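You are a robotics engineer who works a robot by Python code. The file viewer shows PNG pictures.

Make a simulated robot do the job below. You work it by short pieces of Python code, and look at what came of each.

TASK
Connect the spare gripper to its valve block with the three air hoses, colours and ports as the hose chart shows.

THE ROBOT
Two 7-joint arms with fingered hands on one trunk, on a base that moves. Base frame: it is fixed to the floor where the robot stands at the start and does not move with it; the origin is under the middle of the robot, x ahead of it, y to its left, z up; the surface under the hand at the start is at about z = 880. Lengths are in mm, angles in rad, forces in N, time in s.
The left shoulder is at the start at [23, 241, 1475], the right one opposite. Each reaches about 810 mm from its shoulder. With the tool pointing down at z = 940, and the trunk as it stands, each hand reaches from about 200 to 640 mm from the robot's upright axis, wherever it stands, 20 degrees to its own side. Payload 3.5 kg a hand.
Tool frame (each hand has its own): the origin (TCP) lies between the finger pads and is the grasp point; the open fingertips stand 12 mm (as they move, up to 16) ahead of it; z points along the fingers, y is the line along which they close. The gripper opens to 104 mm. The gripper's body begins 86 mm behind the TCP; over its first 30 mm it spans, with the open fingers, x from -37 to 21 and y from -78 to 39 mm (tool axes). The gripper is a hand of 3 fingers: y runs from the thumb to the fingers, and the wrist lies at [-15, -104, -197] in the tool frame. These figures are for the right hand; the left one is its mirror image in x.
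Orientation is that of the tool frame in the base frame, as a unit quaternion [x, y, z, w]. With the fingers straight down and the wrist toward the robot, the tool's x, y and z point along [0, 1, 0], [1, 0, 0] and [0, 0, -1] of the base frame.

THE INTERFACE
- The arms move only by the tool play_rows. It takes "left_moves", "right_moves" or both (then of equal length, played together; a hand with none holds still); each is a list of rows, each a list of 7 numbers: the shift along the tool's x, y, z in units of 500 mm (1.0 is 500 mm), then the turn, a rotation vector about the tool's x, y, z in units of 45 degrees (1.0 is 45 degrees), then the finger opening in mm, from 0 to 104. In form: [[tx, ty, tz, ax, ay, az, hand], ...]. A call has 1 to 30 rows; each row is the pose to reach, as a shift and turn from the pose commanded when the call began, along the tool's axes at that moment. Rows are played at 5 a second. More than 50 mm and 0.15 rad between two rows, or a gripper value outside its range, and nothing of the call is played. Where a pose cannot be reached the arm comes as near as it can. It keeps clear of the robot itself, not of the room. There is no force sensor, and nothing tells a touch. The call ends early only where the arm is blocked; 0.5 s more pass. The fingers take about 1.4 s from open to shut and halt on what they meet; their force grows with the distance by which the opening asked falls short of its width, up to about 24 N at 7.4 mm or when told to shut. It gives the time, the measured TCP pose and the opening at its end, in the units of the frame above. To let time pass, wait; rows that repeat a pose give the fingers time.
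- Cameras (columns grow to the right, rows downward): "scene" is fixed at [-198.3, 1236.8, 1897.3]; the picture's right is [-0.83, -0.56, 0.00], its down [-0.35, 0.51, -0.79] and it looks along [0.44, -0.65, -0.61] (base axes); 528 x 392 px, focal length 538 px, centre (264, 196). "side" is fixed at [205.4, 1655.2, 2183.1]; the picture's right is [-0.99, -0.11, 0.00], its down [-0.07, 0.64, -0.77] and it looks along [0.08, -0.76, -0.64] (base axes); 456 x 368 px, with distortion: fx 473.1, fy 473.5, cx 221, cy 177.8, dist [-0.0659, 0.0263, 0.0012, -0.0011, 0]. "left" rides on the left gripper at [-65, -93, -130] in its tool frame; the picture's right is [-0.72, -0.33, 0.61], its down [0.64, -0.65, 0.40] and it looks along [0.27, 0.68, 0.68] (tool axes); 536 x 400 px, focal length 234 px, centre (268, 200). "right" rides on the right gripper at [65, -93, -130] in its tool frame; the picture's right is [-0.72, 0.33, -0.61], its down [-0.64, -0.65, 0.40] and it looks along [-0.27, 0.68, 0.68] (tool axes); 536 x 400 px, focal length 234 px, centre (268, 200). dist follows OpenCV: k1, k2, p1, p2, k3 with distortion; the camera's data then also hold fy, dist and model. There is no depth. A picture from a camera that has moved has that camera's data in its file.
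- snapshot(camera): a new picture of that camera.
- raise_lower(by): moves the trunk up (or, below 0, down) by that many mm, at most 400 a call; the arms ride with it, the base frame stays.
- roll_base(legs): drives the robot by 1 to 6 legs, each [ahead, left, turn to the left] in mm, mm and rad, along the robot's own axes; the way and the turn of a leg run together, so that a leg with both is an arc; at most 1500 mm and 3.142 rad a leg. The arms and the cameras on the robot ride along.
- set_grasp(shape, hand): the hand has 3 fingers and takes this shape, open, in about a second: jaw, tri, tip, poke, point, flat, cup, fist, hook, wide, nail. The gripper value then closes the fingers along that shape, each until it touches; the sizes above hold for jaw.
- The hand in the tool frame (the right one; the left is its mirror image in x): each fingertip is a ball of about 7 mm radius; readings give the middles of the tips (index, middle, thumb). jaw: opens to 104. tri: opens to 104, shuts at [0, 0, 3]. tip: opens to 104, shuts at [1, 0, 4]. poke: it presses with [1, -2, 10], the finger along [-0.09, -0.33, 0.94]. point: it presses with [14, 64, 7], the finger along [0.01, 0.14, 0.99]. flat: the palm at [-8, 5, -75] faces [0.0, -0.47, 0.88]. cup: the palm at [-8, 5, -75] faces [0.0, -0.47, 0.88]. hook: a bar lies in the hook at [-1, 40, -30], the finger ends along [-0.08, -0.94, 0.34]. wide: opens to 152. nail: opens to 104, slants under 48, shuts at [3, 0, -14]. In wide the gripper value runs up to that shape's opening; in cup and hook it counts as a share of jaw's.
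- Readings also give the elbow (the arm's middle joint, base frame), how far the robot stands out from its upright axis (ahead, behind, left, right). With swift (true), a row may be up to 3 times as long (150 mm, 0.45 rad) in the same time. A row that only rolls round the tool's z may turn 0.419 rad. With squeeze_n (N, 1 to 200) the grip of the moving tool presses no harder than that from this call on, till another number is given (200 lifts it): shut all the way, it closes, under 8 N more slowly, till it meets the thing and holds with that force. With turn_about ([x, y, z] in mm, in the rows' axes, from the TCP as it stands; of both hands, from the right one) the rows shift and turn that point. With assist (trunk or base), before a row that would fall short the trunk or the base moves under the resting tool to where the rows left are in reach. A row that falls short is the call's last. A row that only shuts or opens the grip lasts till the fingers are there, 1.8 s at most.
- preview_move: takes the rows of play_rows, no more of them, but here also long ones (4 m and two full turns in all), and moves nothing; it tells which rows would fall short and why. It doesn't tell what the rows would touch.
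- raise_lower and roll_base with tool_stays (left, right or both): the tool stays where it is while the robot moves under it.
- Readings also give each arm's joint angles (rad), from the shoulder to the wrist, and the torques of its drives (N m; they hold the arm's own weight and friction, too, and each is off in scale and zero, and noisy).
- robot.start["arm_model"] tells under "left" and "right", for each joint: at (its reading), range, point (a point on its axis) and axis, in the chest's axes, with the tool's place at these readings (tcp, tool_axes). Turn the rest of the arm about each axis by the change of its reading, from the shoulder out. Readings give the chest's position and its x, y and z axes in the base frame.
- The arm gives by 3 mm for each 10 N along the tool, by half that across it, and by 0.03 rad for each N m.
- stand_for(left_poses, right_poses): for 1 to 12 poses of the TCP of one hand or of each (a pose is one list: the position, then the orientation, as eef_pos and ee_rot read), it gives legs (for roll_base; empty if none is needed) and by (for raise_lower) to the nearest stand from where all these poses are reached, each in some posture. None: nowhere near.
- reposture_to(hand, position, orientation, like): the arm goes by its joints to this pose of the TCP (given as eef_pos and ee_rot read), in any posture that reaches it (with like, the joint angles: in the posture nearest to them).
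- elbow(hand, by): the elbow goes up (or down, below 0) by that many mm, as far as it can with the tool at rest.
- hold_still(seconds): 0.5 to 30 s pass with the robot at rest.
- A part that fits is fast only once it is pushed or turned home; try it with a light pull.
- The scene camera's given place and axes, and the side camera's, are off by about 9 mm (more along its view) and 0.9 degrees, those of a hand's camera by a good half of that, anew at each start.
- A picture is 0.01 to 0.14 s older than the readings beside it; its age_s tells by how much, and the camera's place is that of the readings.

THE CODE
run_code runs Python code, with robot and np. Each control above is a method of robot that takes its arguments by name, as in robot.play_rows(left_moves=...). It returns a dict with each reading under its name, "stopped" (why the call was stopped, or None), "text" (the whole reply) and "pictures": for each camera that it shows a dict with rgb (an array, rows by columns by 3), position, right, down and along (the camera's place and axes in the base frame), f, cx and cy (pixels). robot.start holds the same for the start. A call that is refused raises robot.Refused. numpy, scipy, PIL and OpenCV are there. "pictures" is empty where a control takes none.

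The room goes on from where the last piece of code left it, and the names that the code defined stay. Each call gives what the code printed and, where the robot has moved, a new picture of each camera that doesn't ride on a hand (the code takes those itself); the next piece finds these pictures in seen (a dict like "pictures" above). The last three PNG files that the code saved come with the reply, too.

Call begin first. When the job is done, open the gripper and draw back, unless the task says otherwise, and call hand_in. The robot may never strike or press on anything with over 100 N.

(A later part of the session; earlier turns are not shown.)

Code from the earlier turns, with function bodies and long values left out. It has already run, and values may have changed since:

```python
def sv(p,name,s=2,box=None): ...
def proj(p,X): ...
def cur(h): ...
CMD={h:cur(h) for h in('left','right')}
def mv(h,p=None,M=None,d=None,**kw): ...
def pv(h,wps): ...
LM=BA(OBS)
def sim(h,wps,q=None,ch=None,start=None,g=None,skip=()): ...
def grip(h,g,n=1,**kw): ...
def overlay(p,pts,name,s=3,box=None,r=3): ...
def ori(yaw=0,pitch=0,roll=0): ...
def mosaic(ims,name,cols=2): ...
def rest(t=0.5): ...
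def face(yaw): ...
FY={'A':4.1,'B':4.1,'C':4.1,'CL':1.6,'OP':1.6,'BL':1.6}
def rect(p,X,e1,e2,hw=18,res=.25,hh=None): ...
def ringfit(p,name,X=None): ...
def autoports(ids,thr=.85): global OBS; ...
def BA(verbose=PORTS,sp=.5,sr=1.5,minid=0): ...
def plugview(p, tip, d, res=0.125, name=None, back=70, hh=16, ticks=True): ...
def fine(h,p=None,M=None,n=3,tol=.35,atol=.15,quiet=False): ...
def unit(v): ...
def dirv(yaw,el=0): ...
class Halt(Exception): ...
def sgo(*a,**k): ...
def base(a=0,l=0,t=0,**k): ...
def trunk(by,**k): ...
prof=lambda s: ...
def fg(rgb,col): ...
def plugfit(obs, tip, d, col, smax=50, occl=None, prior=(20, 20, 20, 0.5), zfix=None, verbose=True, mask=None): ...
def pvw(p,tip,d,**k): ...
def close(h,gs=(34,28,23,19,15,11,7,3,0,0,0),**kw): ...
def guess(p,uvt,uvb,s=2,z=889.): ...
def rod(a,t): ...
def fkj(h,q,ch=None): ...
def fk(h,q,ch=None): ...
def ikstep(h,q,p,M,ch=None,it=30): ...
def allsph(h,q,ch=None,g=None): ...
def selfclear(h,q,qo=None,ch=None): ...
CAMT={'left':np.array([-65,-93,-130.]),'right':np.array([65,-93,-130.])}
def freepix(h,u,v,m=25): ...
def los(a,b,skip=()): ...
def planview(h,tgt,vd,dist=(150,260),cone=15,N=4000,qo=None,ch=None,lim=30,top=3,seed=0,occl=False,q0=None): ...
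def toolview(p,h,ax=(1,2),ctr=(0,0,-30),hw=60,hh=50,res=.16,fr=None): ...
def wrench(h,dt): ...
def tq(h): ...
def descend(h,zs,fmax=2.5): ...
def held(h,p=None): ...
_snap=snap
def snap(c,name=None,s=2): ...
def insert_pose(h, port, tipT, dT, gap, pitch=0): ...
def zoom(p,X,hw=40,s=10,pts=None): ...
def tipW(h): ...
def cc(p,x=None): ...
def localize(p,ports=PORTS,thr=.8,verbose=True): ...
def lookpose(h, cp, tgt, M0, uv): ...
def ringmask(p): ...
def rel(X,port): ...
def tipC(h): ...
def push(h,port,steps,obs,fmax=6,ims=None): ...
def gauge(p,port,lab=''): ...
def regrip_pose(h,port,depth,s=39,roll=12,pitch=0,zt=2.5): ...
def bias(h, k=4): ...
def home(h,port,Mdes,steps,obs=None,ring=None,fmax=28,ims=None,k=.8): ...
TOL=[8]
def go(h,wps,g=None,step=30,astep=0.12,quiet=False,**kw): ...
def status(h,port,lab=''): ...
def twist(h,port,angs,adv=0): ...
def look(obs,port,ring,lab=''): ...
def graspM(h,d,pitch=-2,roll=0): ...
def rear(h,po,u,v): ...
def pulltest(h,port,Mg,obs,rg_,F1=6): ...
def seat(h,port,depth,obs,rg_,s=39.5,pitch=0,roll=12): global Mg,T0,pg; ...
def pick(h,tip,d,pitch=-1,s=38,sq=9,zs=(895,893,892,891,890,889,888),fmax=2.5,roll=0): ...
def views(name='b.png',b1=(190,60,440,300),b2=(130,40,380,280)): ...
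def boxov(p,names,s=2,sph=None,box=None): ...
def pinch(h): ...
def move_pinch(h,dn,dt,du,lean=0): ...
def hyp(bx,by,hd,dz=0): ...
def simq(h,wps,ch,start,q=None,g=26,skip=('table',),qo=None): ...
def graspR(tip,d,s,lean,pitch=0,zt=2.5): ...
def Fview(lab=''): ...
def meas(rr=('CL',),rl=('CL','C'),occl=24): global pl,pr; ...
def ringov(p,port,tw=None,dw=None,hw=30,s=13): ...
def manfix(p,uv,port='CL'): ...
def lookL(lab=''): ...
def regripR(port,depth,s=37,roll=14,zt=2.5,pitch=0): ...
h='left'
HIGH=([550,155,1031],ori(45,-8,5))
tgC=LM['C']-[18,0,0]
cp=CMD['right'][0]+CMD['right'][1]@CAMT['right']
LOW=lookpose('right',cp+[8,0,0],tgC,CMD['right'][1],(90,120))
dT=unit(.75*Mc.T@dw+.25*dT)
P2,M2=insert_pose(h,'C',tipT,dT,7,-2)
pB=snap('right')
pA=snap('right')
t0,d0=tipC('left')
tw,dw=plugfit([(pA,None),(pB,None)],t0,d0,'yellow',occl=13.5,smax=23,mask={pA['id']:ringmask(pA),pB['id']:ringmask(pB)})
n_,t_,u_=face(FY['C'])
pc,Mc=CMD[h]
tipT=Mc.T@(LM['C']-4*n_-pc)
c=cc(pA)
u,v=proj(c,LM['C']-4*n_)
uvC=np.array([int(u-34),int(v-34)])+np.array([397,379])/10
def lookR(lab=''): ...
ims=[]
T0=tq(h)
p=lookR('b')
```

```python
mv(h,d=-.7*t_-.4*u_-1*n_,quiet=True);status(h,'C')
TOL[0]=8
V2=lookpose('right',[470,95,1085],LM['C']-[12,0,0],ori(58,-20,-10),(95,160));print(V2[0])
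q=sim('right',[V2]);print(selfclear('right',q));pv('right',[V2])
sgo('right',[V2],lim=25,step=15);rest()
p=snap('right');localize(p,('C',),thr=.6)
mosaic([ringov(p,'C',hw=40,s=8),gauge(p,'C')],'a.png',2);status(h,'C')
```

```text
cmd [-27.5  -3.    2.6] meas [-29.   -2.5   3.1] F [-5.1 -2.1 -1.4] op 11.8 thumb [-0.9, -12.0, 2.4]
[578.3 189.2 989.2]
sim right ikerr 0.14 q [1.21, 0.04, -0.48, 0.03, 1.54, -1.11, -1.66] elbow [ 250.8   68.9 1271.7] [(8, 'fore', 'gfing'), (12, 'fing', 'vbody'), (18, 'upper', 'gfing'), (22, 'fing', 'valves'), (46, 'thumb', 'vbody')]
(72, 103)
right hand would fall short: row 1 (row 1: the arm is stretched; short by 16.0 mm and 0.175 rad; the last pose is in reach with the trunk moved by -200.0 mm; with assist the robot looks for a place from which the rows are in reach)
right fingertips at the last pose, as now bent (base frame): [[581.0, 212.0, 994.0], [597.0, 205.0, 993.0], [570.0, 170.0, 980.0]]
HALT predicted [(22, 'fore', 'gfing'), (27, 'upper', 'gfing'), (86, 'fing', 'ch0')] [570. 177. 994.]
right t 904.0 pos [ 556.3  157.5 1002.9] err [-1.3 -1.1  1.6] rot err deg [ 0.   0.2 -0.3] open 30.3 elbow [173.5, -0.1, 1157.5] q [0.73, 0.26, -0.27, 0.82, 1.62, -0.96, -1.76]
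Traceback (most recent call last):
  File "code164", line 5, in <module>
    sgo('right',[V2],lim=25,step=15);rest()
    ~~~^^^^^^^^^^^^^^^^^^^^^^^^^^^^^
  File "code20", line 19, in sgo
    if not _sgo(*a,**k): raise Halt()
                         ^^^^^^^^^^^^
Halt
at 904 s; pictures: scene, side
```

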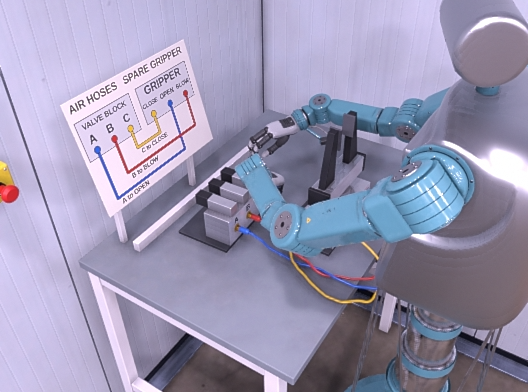

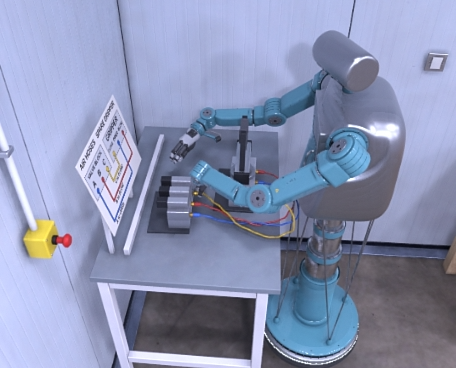

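```python
cands=planview('right',LM['C']-[8,0,0],[-0.02,-0.85,0.52],dist=(200,300),cone=10,N=3500,top=6,occl=False,lim=35)
for p_,M_ in cands: print((p_+M_@CAMT['right']).round())
```

```text
38 candidates
1.26 [ 588.4  170.1 1029.9] ((80, -25, -32), (64, 73), 236, (52, 'fore', 'gfing'), (111, 106)) [0.82, 0.23, -0.34, 0.83, 1.52, -0.89, -1.84]
1.44 [581.6 144.  954.2] ((53, -21, -7), (73, 66), 215, (42, 'fore', 'gfing'), (122, 105)) [0.91, 0.18, -0.37, 0.48, 1.46, -0.8, -1.52]
1.51 [ 552.9  199.7 1100.4] ((113, -20, -58), (60, 90), 264, (62, 'fore', 'gfing'), (97, 109)) [0.78, 0.26, -0.28, 1.0, 1.69, -1.17, -2.3]
1.65 [ 523.8  230.6 1072.3] ((125, -30, -57), (56, 172), 227, (39, 'fore', 'gfing'), (55, 103)) [0.91, 0.16, -0.25, 0.55, 1.82, -1.44, -2.54]
1.72 [ 553.5  169.5 1091.7] ((101, -14, -59), (100, 58), 272, (68, 'fore', 'gfing'), (97, 113)) [0.63, 0.35, -0.32, 1.29, 1.53, -0.92, -2.1]
1.87 [ 527.4  181.6 1087.8] ((111, -23, -54), (85, 137), 275, (79, 'fore', 'gfing'), (84, 112)) [0.69, 0.32, -0.26, 1.11, 1.71, -1.18, -2.21]
[ 446.   77. 1057.]
[ 439.   87. 1033.]
[ 457.   58. 1082.]
[ 456.   76. 1040.]
[ 429.   50. 1080.]
[ 428.   41. 1072.]
at 904 s; pictures: none, as the robot has not moved
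```

```python
V2=cands[0];q=sim('right',[V2]);pv('right',[V2])
sgo('right',[V2],lim=25,step=15);rest()
p=snap('right');localize(p,('C',),thr=.6)
ims=[gauge(p,'C')];status(h,'C');TOL[0]=30
grip(h,0,squeeze_n=22);status(h,'C')
Mg=CMD[h][1].copy()
def lookR(lab=''):
    rest();p=_snap('right');localize(p,('C',),thr=.6,verbose=False);ims.append(gauge(p,'C',lab));return p
home(h,'C',Mg,[2.5,2],fmax=12);lookR('home')
for k in range(3):
    twist(h,'C',[7,-7,0],adv=2);F=status(h,'C');lookR('%.1f'%F)
    if F<-17 or rel(cur(h)[0],'C')[0]>-21.5:break
mosaic(ims+[held(h).resize((285,256))],'a.png',2)
```

```text
sim right ikerr 0.0 q [0.82, 0.23, -0.34, 0.82, 1.52, -0.89, -1.84] elbow [ 190.2    7.9 1174.7] [(52, 'fore', 'gfing'), (57, 'fore', 'grail'), (59, 'fing', 'vbody'), (61, 'fing', 'valves'), (72, 'fing', 'ch0')]
every row is in reach
right fingertips at the last pose, as now bent (base frame): [[589.0, 193.0, 1034.0], [603.0, 186.0, 1043.0], [587.0, 150.0, 1019.0]]
right t 905.0 pos [ 588.1  170.6 1031.6] err [-0.3  0.5  1.7] rot err deg [ 0.1  0.2 -0. ] open 30.3 elbow [190.5, 9.1, 1172.1] q [0.81, 0.24, -0.34, 0.84, 1.51, -0.9, -1.82]
  clear [(53, 'fore', 'gfing'), (63, 'fing', 'valves'), (69, 'fore', 'grail'), (70, 'fing', 'vbody')]
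shot 323 right
no ring
 cmd [-27.5  -3.    2.6] meas [-29.   -2.5   3. ] F [-5.3 -1.5 -1.1] op 11.9 thumb [-0.9, -12.0, 2.4]
left opening 10.6 [[-6.7, 10.4, 4.4], [11.1, 11.5, 3.3], [-0.9, -12.0, 2.4]]
 cmd [-27.5  -3.    2.6] meas [-28.8  -2.3   3. ] F [-4.7 -2.  -1.6] op 10.6 thumb [-0.9, -12.0, 2.4]
cmd [-25.   -3.    2.6] meas [-27.6  -2.9   2.8] rot [-0.3 -0.1  0.2] F [-7.3 -2.  -1. ] op 9.9
cmd [-23.   -3.    2.6] meas [-27.3  -4.3   3.2] rot [ 0.   0.3 -0.4] F [-11.4  -0.3  -1.2] op 9.9
shot 324 right
no ring
 cmd [-21.   -3.    2.6] meas [-24.9  -3.8   2.6] F [-10.6  -3.   -1.8] op 9.6 thumb [-2.3, -12.5, 1.9]
shot 325 right
no ring
 cmd [-19.   -3.    2.6] meas [-23.8  -3.3   3.6] F [-12.8  -1.1  -0.6] op 8.9 thumb [-0.7, -13.1, 2.6]
shot 326 right
no ring
 cmd [-17.   -3.    2.6] meas [-21.8  -3.7   2.7] F [-12.8  -0.4   0.1] op 8.8 thumb [-0.9, -14.2, 2.8]
shot 327 right
no ring
shot 328 left
8.8 [[-7.0, 10.1, 3.5], [10.2, 10.3, 4.2], [-0.9, -14.2, 2.8]]
at 917 s; pictures: scene, side, a.png
```

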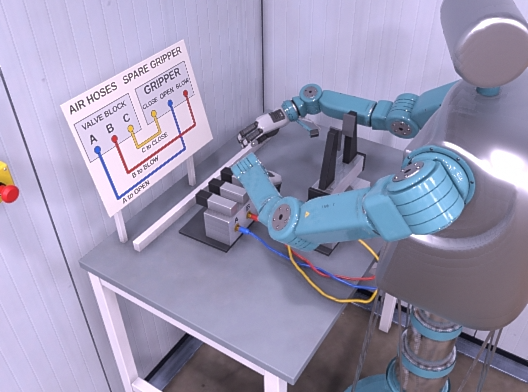

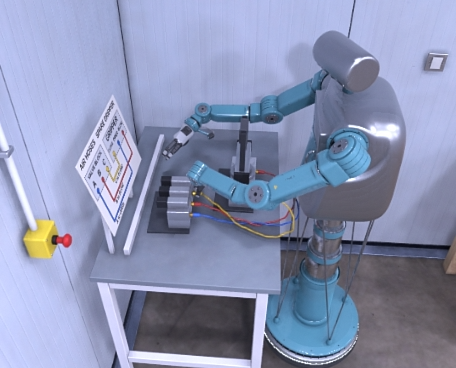

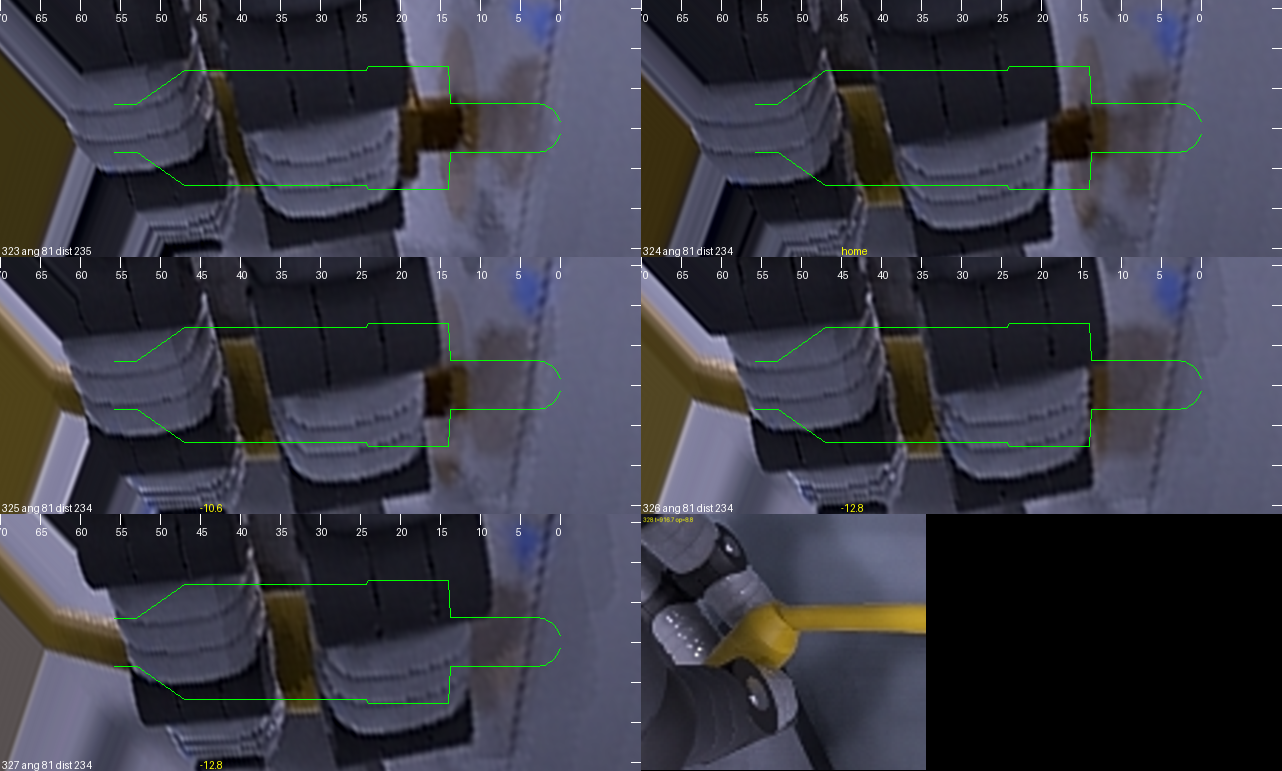

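```python
ims=[]
mv(h,d=.8*u_,quiet=True)
home(h,'C',Mg,[2,1.5],fmax=17);twist(h,'C',[4,-4,0]);F=status(h,'C');lookR('push %.1f'%F)
for k in range(11):
    home(h,'C',Mg,[-3 if k<3 else -1.5]);F=wrench(h,tq(h)-T0)@n_
    if F>6:break
lookR('pull %.1f'%F)
twist(h,'C',[5,-5,0]);F2=status(h,'C');lookR('after twist %.1f'%F2)
ims.append(held(h).resize((285,256)))
mosaic(ims,'a.png',2)
```

```text
cmd [-15.   -3.    3.4] meas [-21.5  -3.8   2.9] rot [0.3 0.2 0. ] F [-14.9   0.7  -1.6] op 8.6
cmd [-13.5  -3.    3.4] meas [-17.9  -3.7   4.7] rot [ 0.1  0.1 -0.2] F [-13.4  -0.9  -1.2] op 8.7
 cmd [-13.5  -3.    3.4] meas [-17.8  -3.5   4.6] F [-12.9   0.2  -1.1] op 9.1 thumb [-3.2, -13.4, 2.8]
shot 329 right
no ring
cmd [-16.5  -3.    3.4] meas [-19.6  -3.8   4.2] rot [ 0.1 -0.4  0.1] F [-8.2  0.8  0.1] op 9.1
cmd [-19.5  -3.    3.4] meas [-20.6  -4.3   4.2] rot [-0.1 -0.1  0.2] F [-4.9  0.8  0.5] op 9.1
cmd [-22.5  -3.    3.4] meas [-21.   -1.8   3.4] rot [-0.3 -0.2  0.2] F [0.4 2.3 0.9] op 8.6
cmd [-24.   -3.    3.4] meas [-21.4  -1.9   3.1] rot [ 0.1 -0.1 -0. ] F [2.3 3.  2. ] op 8.6
cmd [-25.5  -3.    3.4] meas [-21.7  -1.9   3.7] rot [ 0.2 -0.3 -0.1] F [3.2 2.1 1. ] op 8.5
cmd [-27.   -3.    3.4] meas [-23.5  -2.4   3.3] rot [-0.  -0.1  0.3] F [4.6 1.8 0.5] op 8.5
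cmd [-28.5  -3.    3.4] meas [-23.9  -1.9   3.6] rot [-0.  -0.1  0.3] F [4.7 3.8 1.8] op 8.6
cmd [-30.   -3.    3.4] meas [-24.3  -2.1   3.6] rot [ 0.1  0.5 -0.1] F [6.8 2.3 0.9] op 8.5
shot 330 right
no ring
 cmd [-30.   -3.    3.4] meas [-24.6  -3.2   4.4] F [6.3 0.6 0.5] op 9.0 thumb [1.0, -14.0, 3.3]
shot 331 right
no ring
shot 332 left
9.0 [[-5.0, 10.2, 3.6], [11.7, 9.9, 3.0], [1.0, -14.0, 3.3]]
at 928 s; pictures: scene, side, a.png
```

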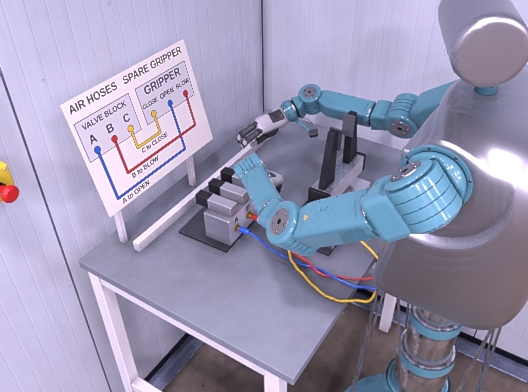

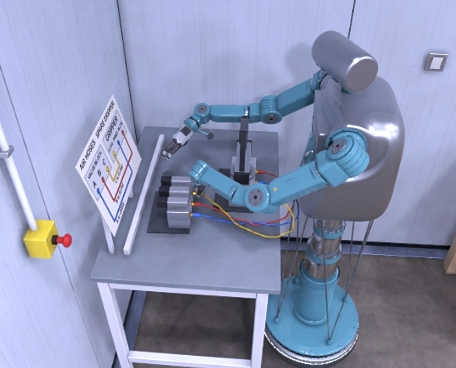

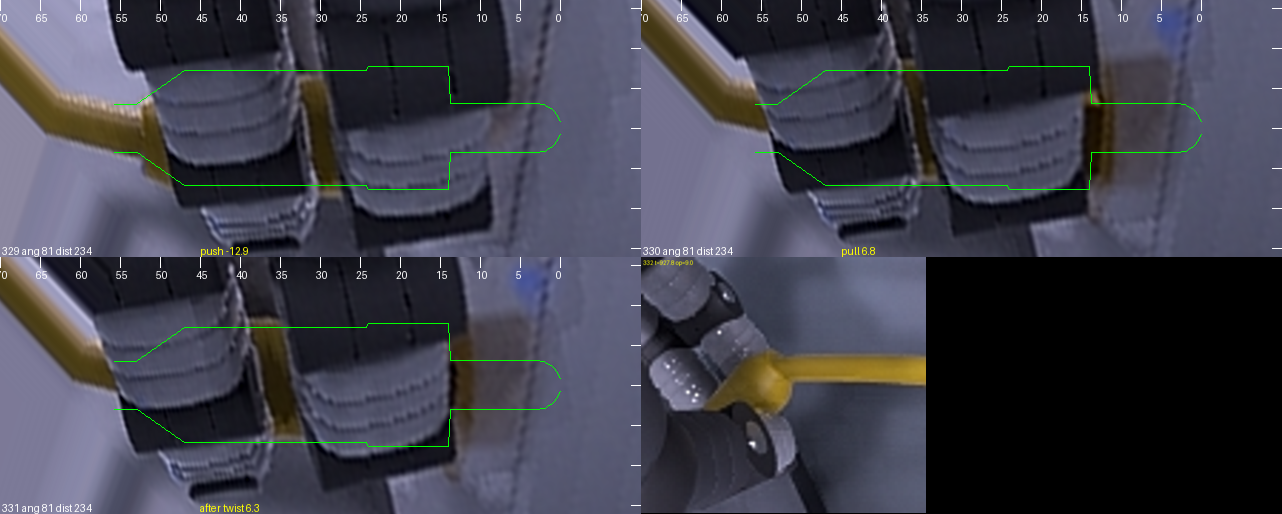

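```python
ims=[]
home(h,'C',Mg,[3,3,1.5]);grip(h,27,n=4);rest();TOL[0]=8
mv(h,d=[-8,0,40],step=8,quiet=True);sgo(h,[(CMD[h][0]+[-22,60,45],CMD[h][1])],lim=15,step=15)
rest();p=snap('right');localize(p,('C','B','A'),thr=.6)
for k in('C','B','A'):ims.append(gauge(p,k,k))
mosaic(ims,'a.png',2);overlay(p,[],'b.png',s=5,box=(0,0,200,160))
```

```text
cmd [-27.   -3.    3.4] meas [-24.5  -3.    3. ] rot [-0.1  0.2 -0.2] F [3.1 0.2 0.6] op 9.0
cmd [-24.   -3.    3.4] meas [-24.1  -3.2   3.7] rot [-0.1  0.3 -0.2] F [-0.8 -1.6 -0.6] op 9.0
cmd [-22.5  -3.    3.4] meas [-23.8  -3.7   3. ] rot [0.1 0.1 0.4] F [-4. -2. -1.] op 9.0
left opening 27.9 [[-5.8, 20.6, 4.3], [11.3, 20.5, 4.3], [-0.7, -20.8, 4.2]]
left t 935.8 pos [ 427.8  329.  1019.1] err [2.1 0.1 0.7] rot err deg [-0.1 -0.  -0. ] open 27.9 elbow [193.0, 624.4, 1180.3] q [0.86, 0.33, -0.92, 1.45, 1.14, -1.14, -0.8]
  clear [(32, 'fing', 'valves'), (41, 'fing', 'vbody'), (43, 'thumb', 'valves'), (48, 'thumb', 'vbody')]
shot 333 right
no ring
at 936 s; pictures: scene, side, a.png, b.png
```

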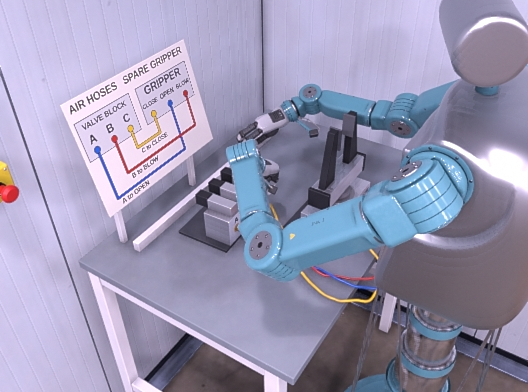

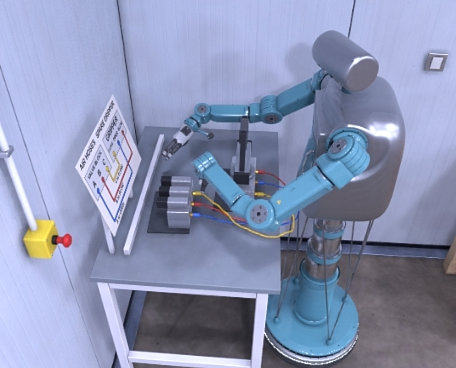

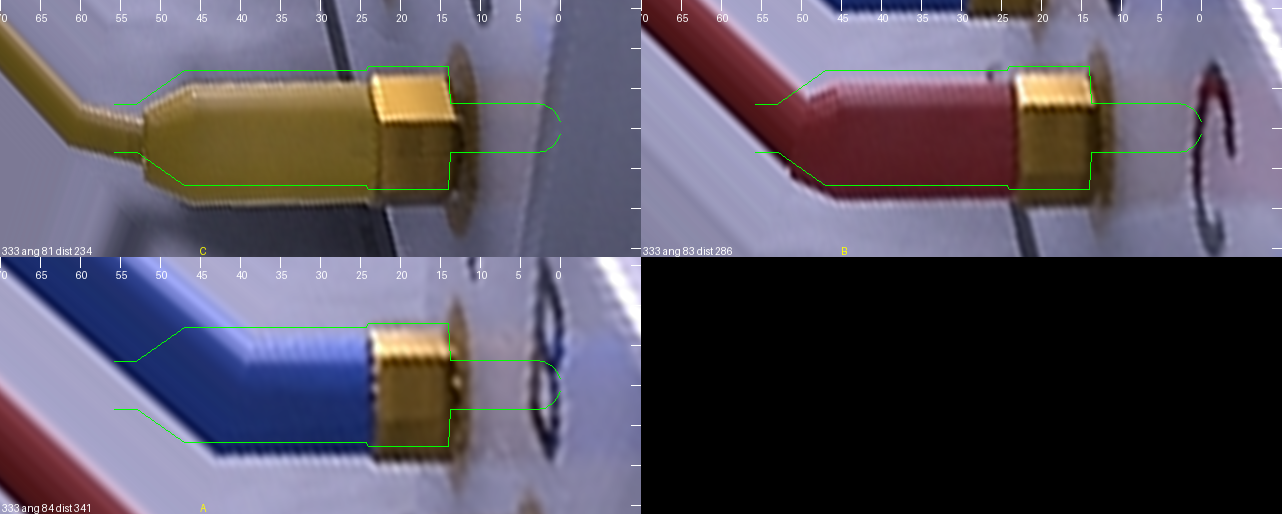

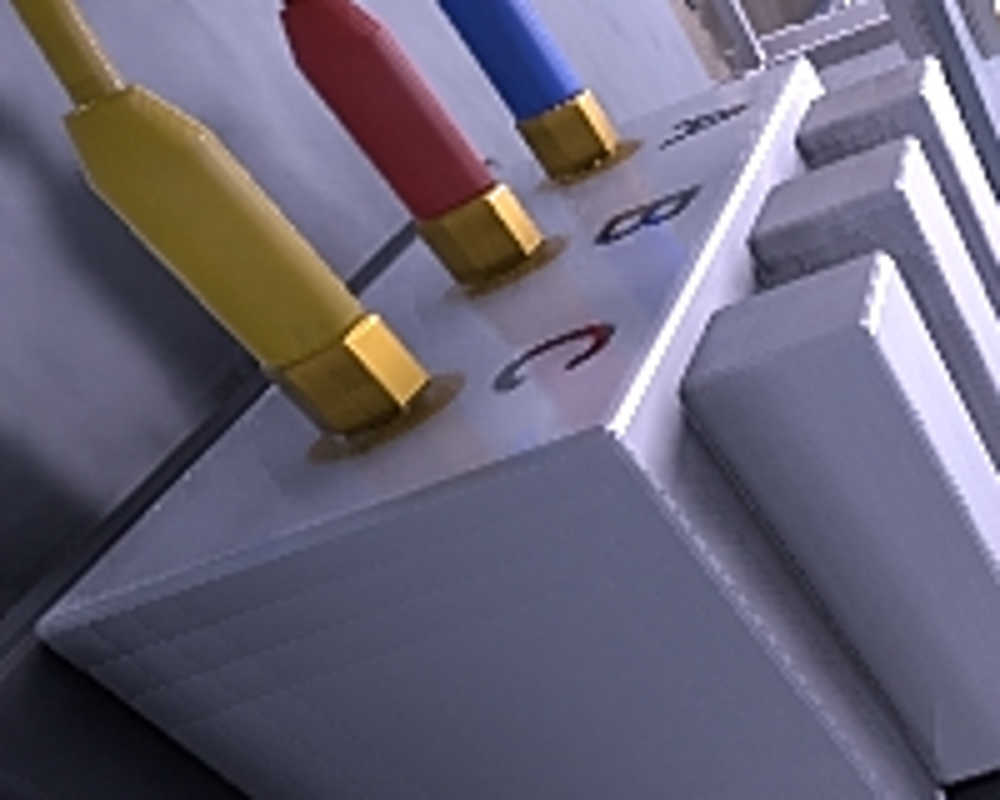

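```python
wr=[([565,95,1060],ori(55,-18,-10)),([470,-40,1100],ori(30,-18,0)),([370,-70,1100],ori(15,-18,0))]
sim('right',wr);pv('right',wr);sgo('right',wr,lim=30)
wl=[([410,450,1070],ori(-70,-5,5)),([390,560,1090],ori(-30,-10,0))]
sim('left',wl);pv('left',wl);sgo('left',wl,lim=25)
base(-100,0,0);base(-110,0,0);rest(1)
p1=snap('scene');p2=snap('side')
mosaic([overlay(p1,[],None,s=2.6,box=(150,130,450,360)),overlay(p2,[],None,s=3.6,box=(120,130,330,296))],'a.png',2)
```

```text
sim right ikerr 0.0 q [-0.18, 0.93, 0.27, 2.1, 1.0, -0.91, 0.02] elbow [ -48.2 -176.8 1189.1] [(63, 'fore', 'gfing'), (78, 'fing', 'valves'), (78, 'fore', 'grail'), (79, 'fing', 'ch0'), (81, 'fing', 'vbody')]
every row is in reach
right fingertips at the last pose, as now bent (base frame): [[390.0, -59.0, 1104.0], [394.0, -75.0, 1104.0], [350.0, -76.0, 1091.0]]
right t 942.2 pos [ 369.2  -70.5 1100.9] err [-0.8 -0.5  0.9] rot err deg [-0.1  0.  -0.1] open 30.3 elbow [-46.1, -176.2, 1188.5] q [-0.19, 0.93, 0.27, 2.1, 0.99, -0.91, 0.02]
  clear [(113, 'upper', 'wallR'), (119, 'fore', 'wallR'), (131, 'cam', 'gfing'), (141, 'thumb', 'grail')]
sim left ikerr 0.0 q [0.39, 0.99, -0.43, 2.1, 0.94, -1.01, 0.2] elbow [  52.7  796.9 1210.1] [(37, 'fing', 'valves'), (50, 'fing', 'vbody'), (50, 'thumb', 'valves'), (57, 'thumb', 'vbody'), (85, 'fing', 'grail')]
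every row is in reach
left fingertips at the last pose, as now bent (base frame): [[407.0, 544.0, 1090.0], [415.0, 559.0, 1090.0], [373.0, 569.0, 1084.0]]
left t 946.6 pos [ 390.9  559.6 1090.7] err [ 0.9 -0.4  0.7] rot err deg [-0.1  0.1 -0. ] open 27.9 elbow [53.0, 798.8, 1209.8] q [0.39, 0.99, -0.42, 2.09, 0.95, -1.02, 0.19]
  clear [(163, 'fing', 'vbody'), (164, 'fing', 'valves'), (190, 'thumb', 'vbody'), (192, 'thumb', 'table')]
left [ 289.7  559.1 1091.5] elbow [-46.1, 793.1, 1206.8] [(193, 'thumb', 'table'), (200, 'fing', 'table'), (222, 'fing', 'vbody')]
right [ 268.2  -70.3 1102.2] elbow [-150.7, -179.4, 1187.1] [(114, 'upper', 'wallR'), (120, 'fore', 'wallR'), (126, 'fing', 'grail')]
base [-168.7, 310.2, -0.008] chest [-155.8, 311.4, 1365.0] out [513.0, 240.0, 564.0, 560.0]
left [ 180.4  560.5 1089.8] elbow [-156.0, 795.1, 1207.6] [(193, 'thumb', 'table'), (200, 'fing', 'table'), (259, 'fing', 'grail')]
right [ 158.9  -70.4 1101.7] elbow [-258.6, -175.5, 1190.7] [(113, 'upper', 'wallR'), (119, 'fore', 'wallR'), (147, 'fing', 'grail')]
base [-276.8, 312.2, -0.003] chest [-265.1, 310.8, 1366.0] out [514.0, 240.0, 564.0, 560.0]
shot 334 scene
shot 335 side
at 951 s; pictures: scene, side, a.png
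```

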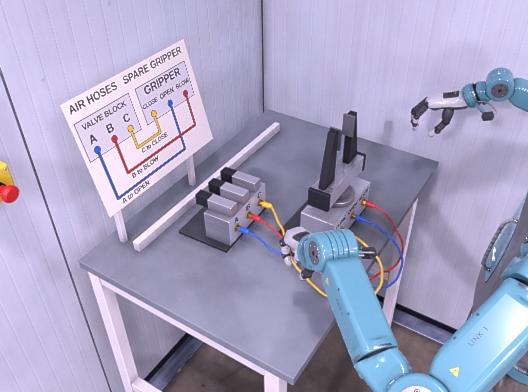

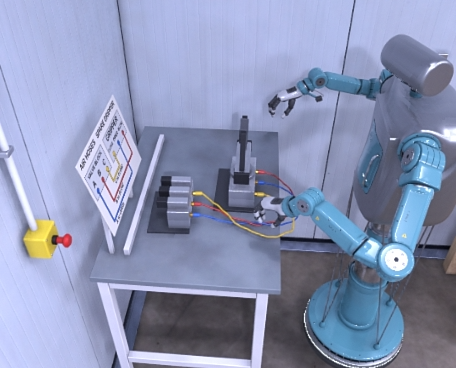

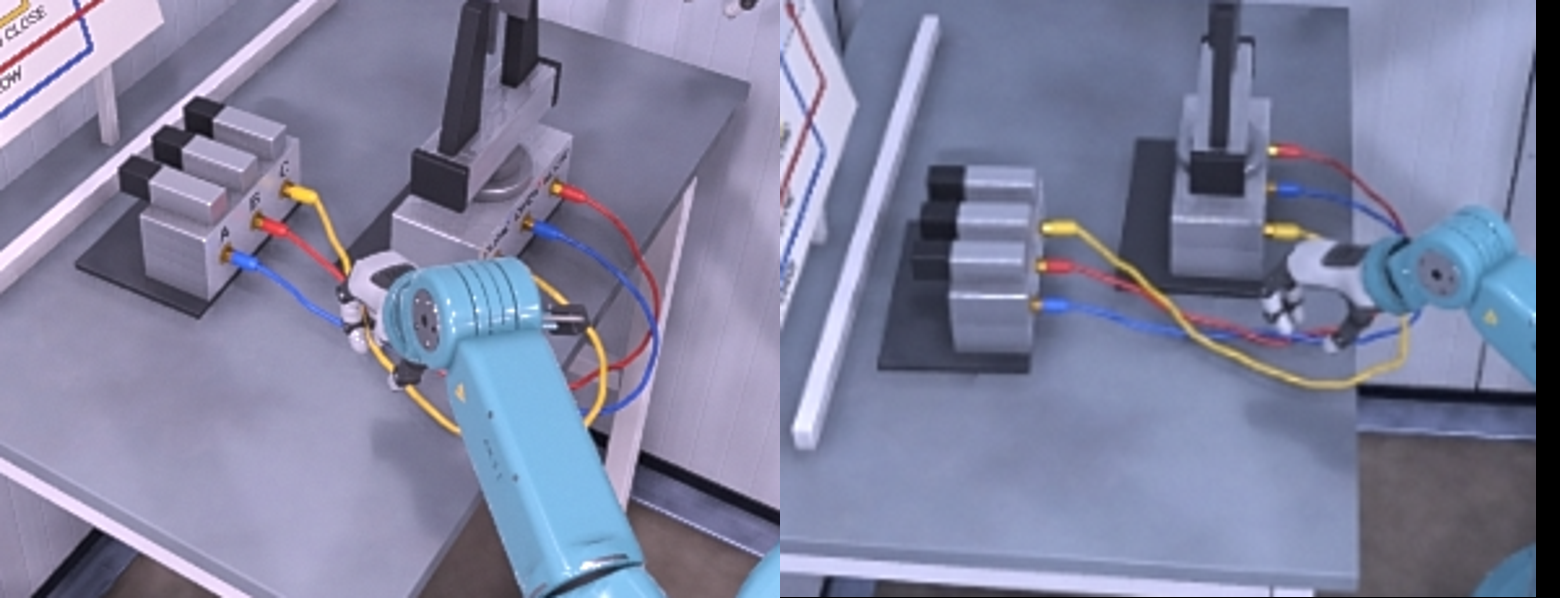

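```python
tg=np.array([222,180,930.])
V=lookpose('left',[200,400,1110],tg,ori(-45,-22,0),(445,95));print(V[0])
q=sim('left',[V]);pv('left',[V])
sgo('left',[V],lim=30,step=15);rest()
p=snap('left');localize(p,('CL','OP','BL','C','B','A'),thr=.6)
ims=[gauge(p,k,k) for k in('CL','OP','BL')]
mosaic(ims,'a.png',2);sv(p,'b.png',2);zoom(p,LM['OP']-[10,0,0],hw=60,s=9).save('c.png')
```

```text
[322.5 351.  998.8]
sim left ikerr 0.0 q [0.91, 0.2, -0.81, 1.01, 1.05, -0.86, -0.53] elbow [  -2.   589.3 1187.7] [(30, 'fing', 'grail'), (37, 'fing', 'gbody'), (48, 'palm', 'grail'), (67, 'fing', 'gfing'), (68, 'thumb', 'gbody')]
every row is in reach
left fingertips at the last pose, as now bent (base frame): [[330.0, 330.0, 1000.0], [344.0, 340.0, 1000.0], [309.0, 366.0, 994.0]]
left t 956.6 pos [ 320.   349.6 1000.2] err [-2.5 -1.4  1.4] rot err deg [ 0.  -0.  -0.1] open 27.9 elbow [-1.5, 589.2, 1190.2] q [0.91, 0.2, -0.8, 1.02, 1.04, -0.87, -0.53]
  clear [(28, 'fing', 'grail'), (37, 'fing', 'gbody'), (48, 'palm', 'grail'), (65, 'fing', 'gfing')]
shot 336 left
no ring
at 957 s; pictures: scene, side, a.png, b.png, c.png
```

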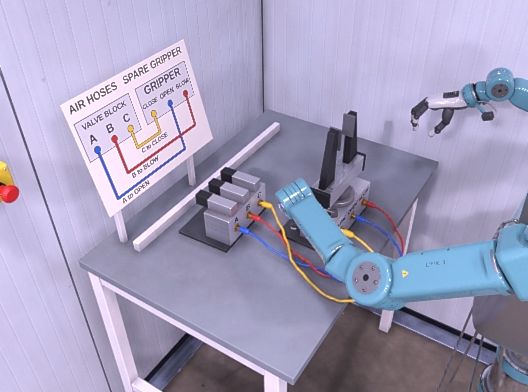

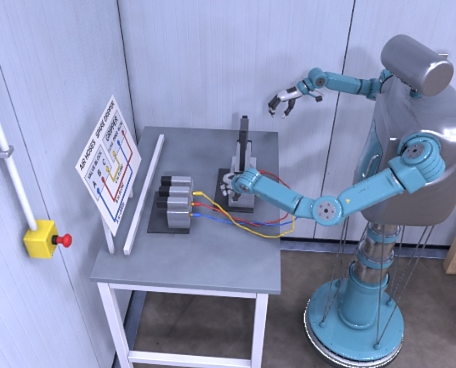

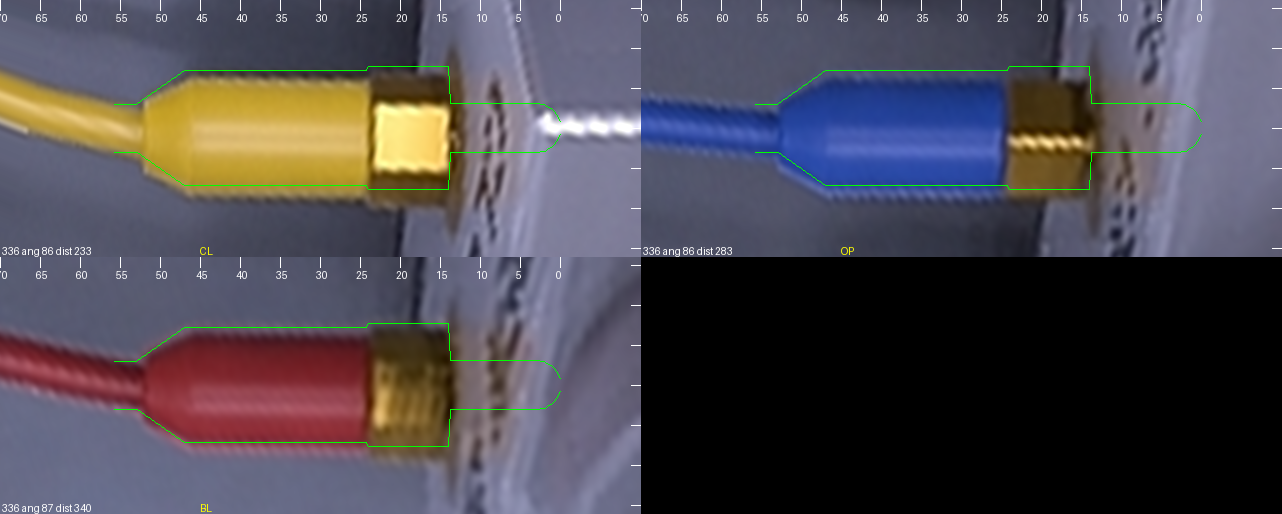

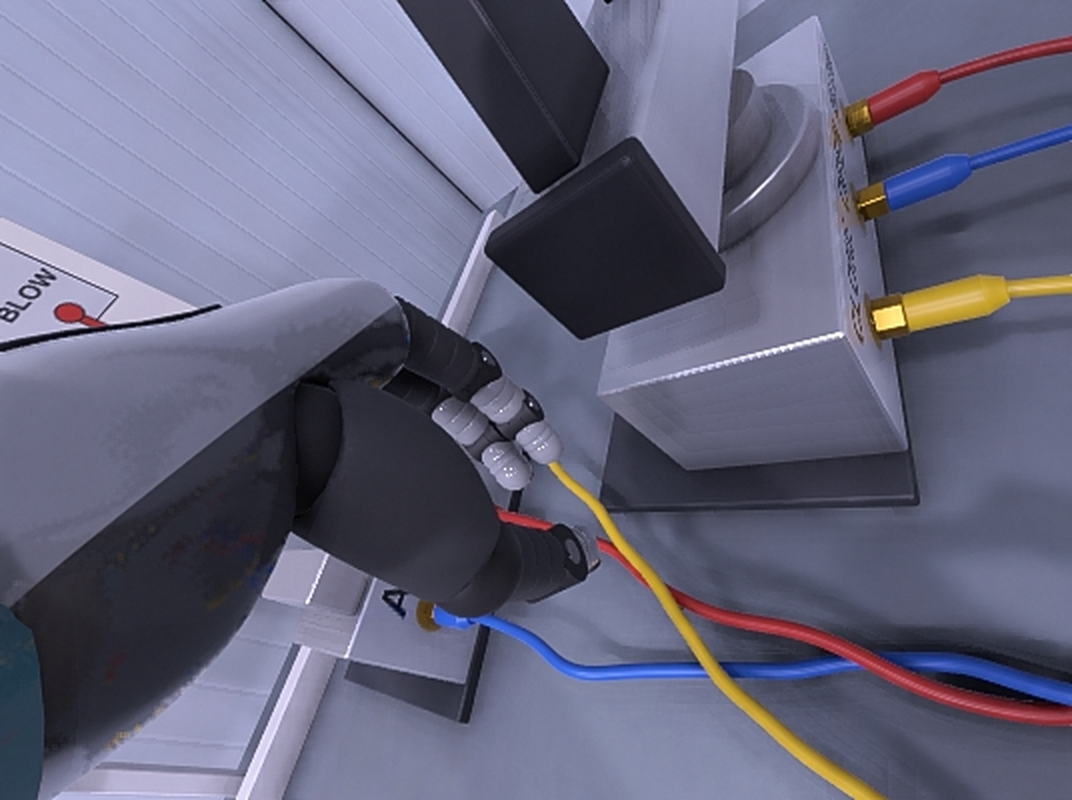

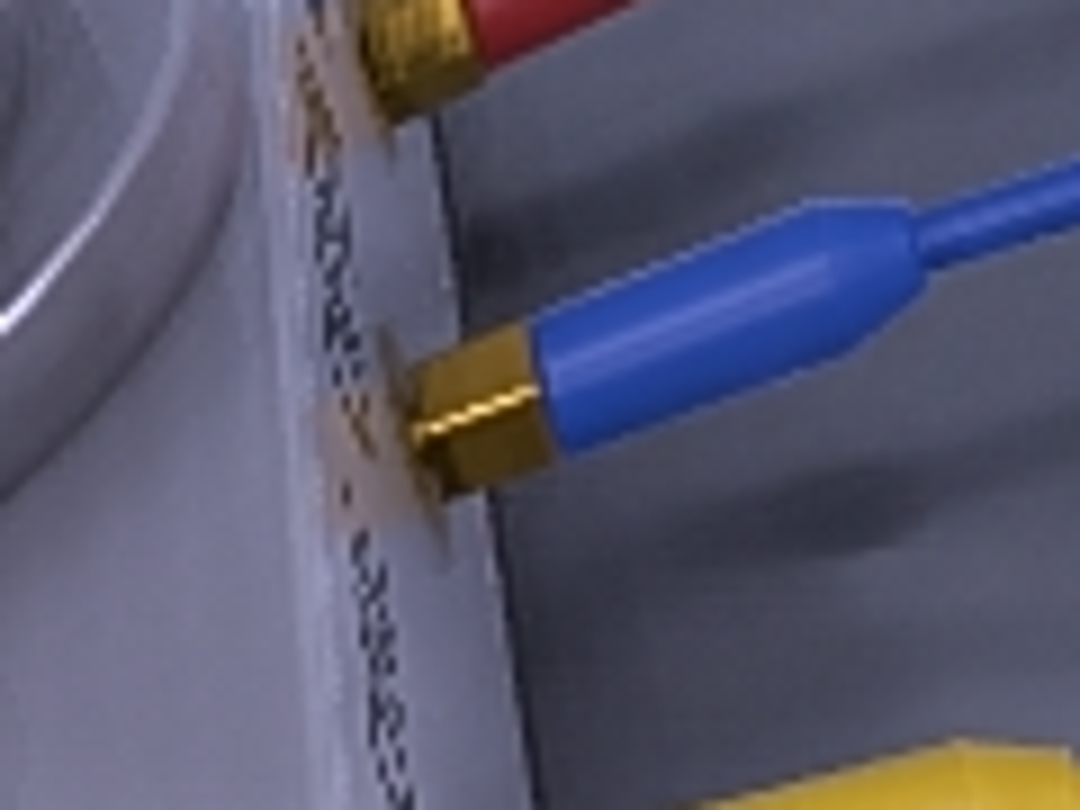

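```python
wl=[([290,430,1060],ori(-35,-15,0)),([190,580,1110],ori(-15,-10,0))]
sgo('left',wl,lim=20)
grip('left',80,n=3);grip('right',80,n=3)
base(-170,60,0);rest(3)
p1=snap('scene');p2=snap('side')
mosaic([overlay(p1,[],None,s=2.6,box=(150,130,450,360)),overlay(p2,[],None,s=3.6,box=(120,130,330,296))],'a.png',2)
sv(p1,'b.png',2)
```

```text
left t 961.7 pos [ 189.7  578.9 1110.5] err [-0.3 -1.1  0.5] rot err deg [-0.1 -0.4 -0.4] open 27.9 elbow [-155.1, 786.2, 1197.1] q [0.38, 0.93, -0.34, 2.16, 0.73, -1.2, 0.45]
  clear [(212, 'thumb', 'table'), (219, 'fing', 'table'), (283, 'fing', 'grail'), (290, 'palm', 'table')]
left opening 80.2 [[-6.4, 47.5, 3.6], [10.7, 47.7, 4.1], [-0.4, -47.7, 3.2]]
right opening 80.7 [[6.7, 46.9, 4.8], [-11.1, 46.1, 4.2], [-0.3, -47.7, 2.8]]
left [  22.5  640.2 1110. ] elbow [-319.1, 843.3, 1198.4] [(229, 'fing', 'table'), (251, 'thumb', 'table'), (306, 'palm', 'table')]
right [  -8.7  -10.2 1101.8] elbow [-426.3, -116.8, 1189.3] [(174, 'upper', 'wallR'), (180, 'fore', 'wallR'), (227, 'fing', 'grail')]
base [-446.8, 370.6, -0.006] chest [-433.0, 371.3, 1365.5] out [535.0, 240.0, 553.0, 560.0]
shot 337 scene
shot 338 side
at 969 s; pictures: scene, side, a.png, b.png
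```

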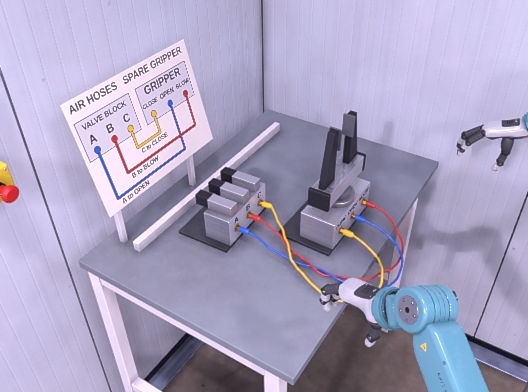

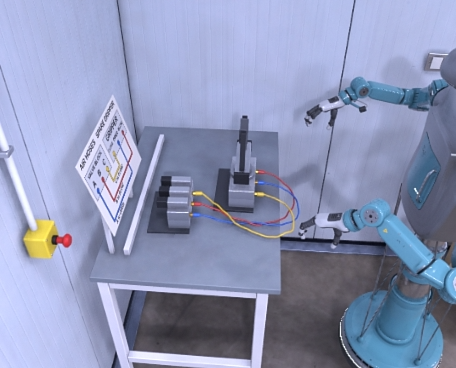

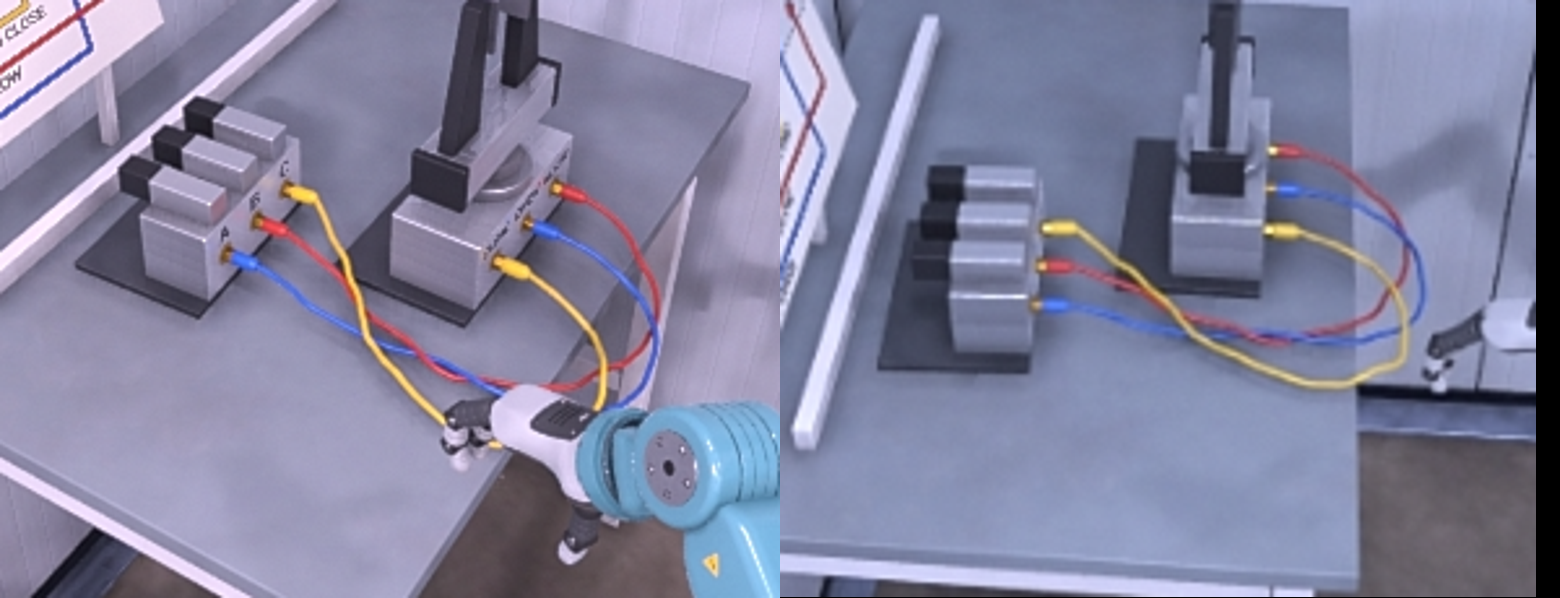

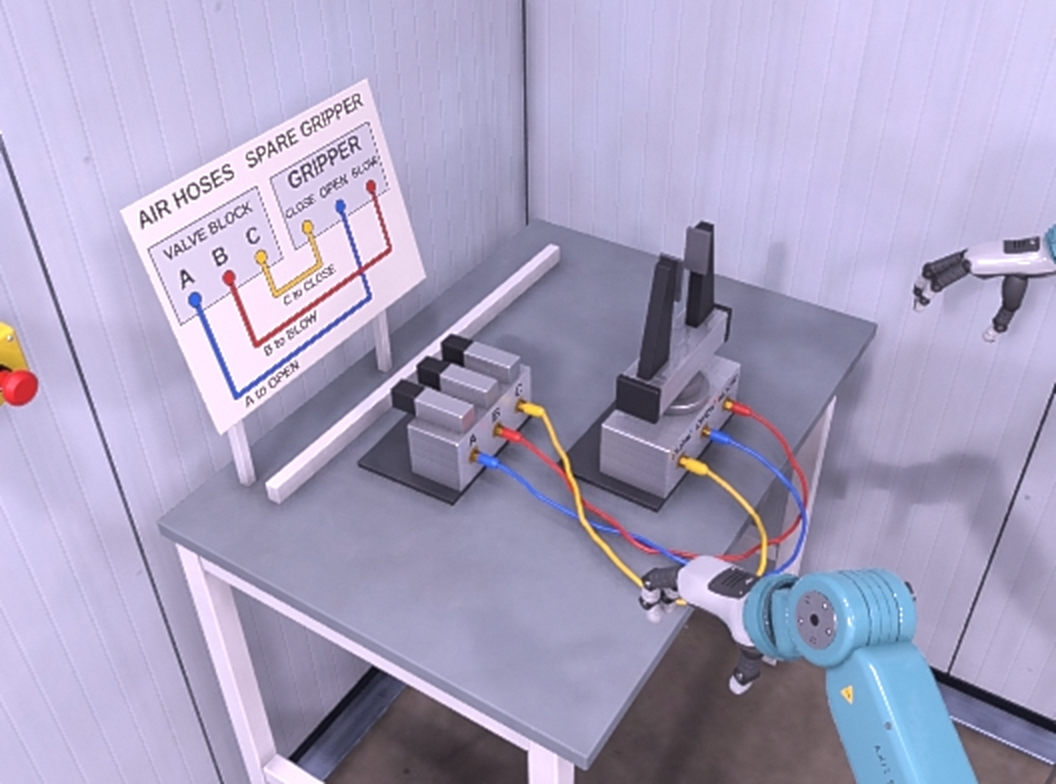

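Request:
hand_in()

```text
Handed in.
```

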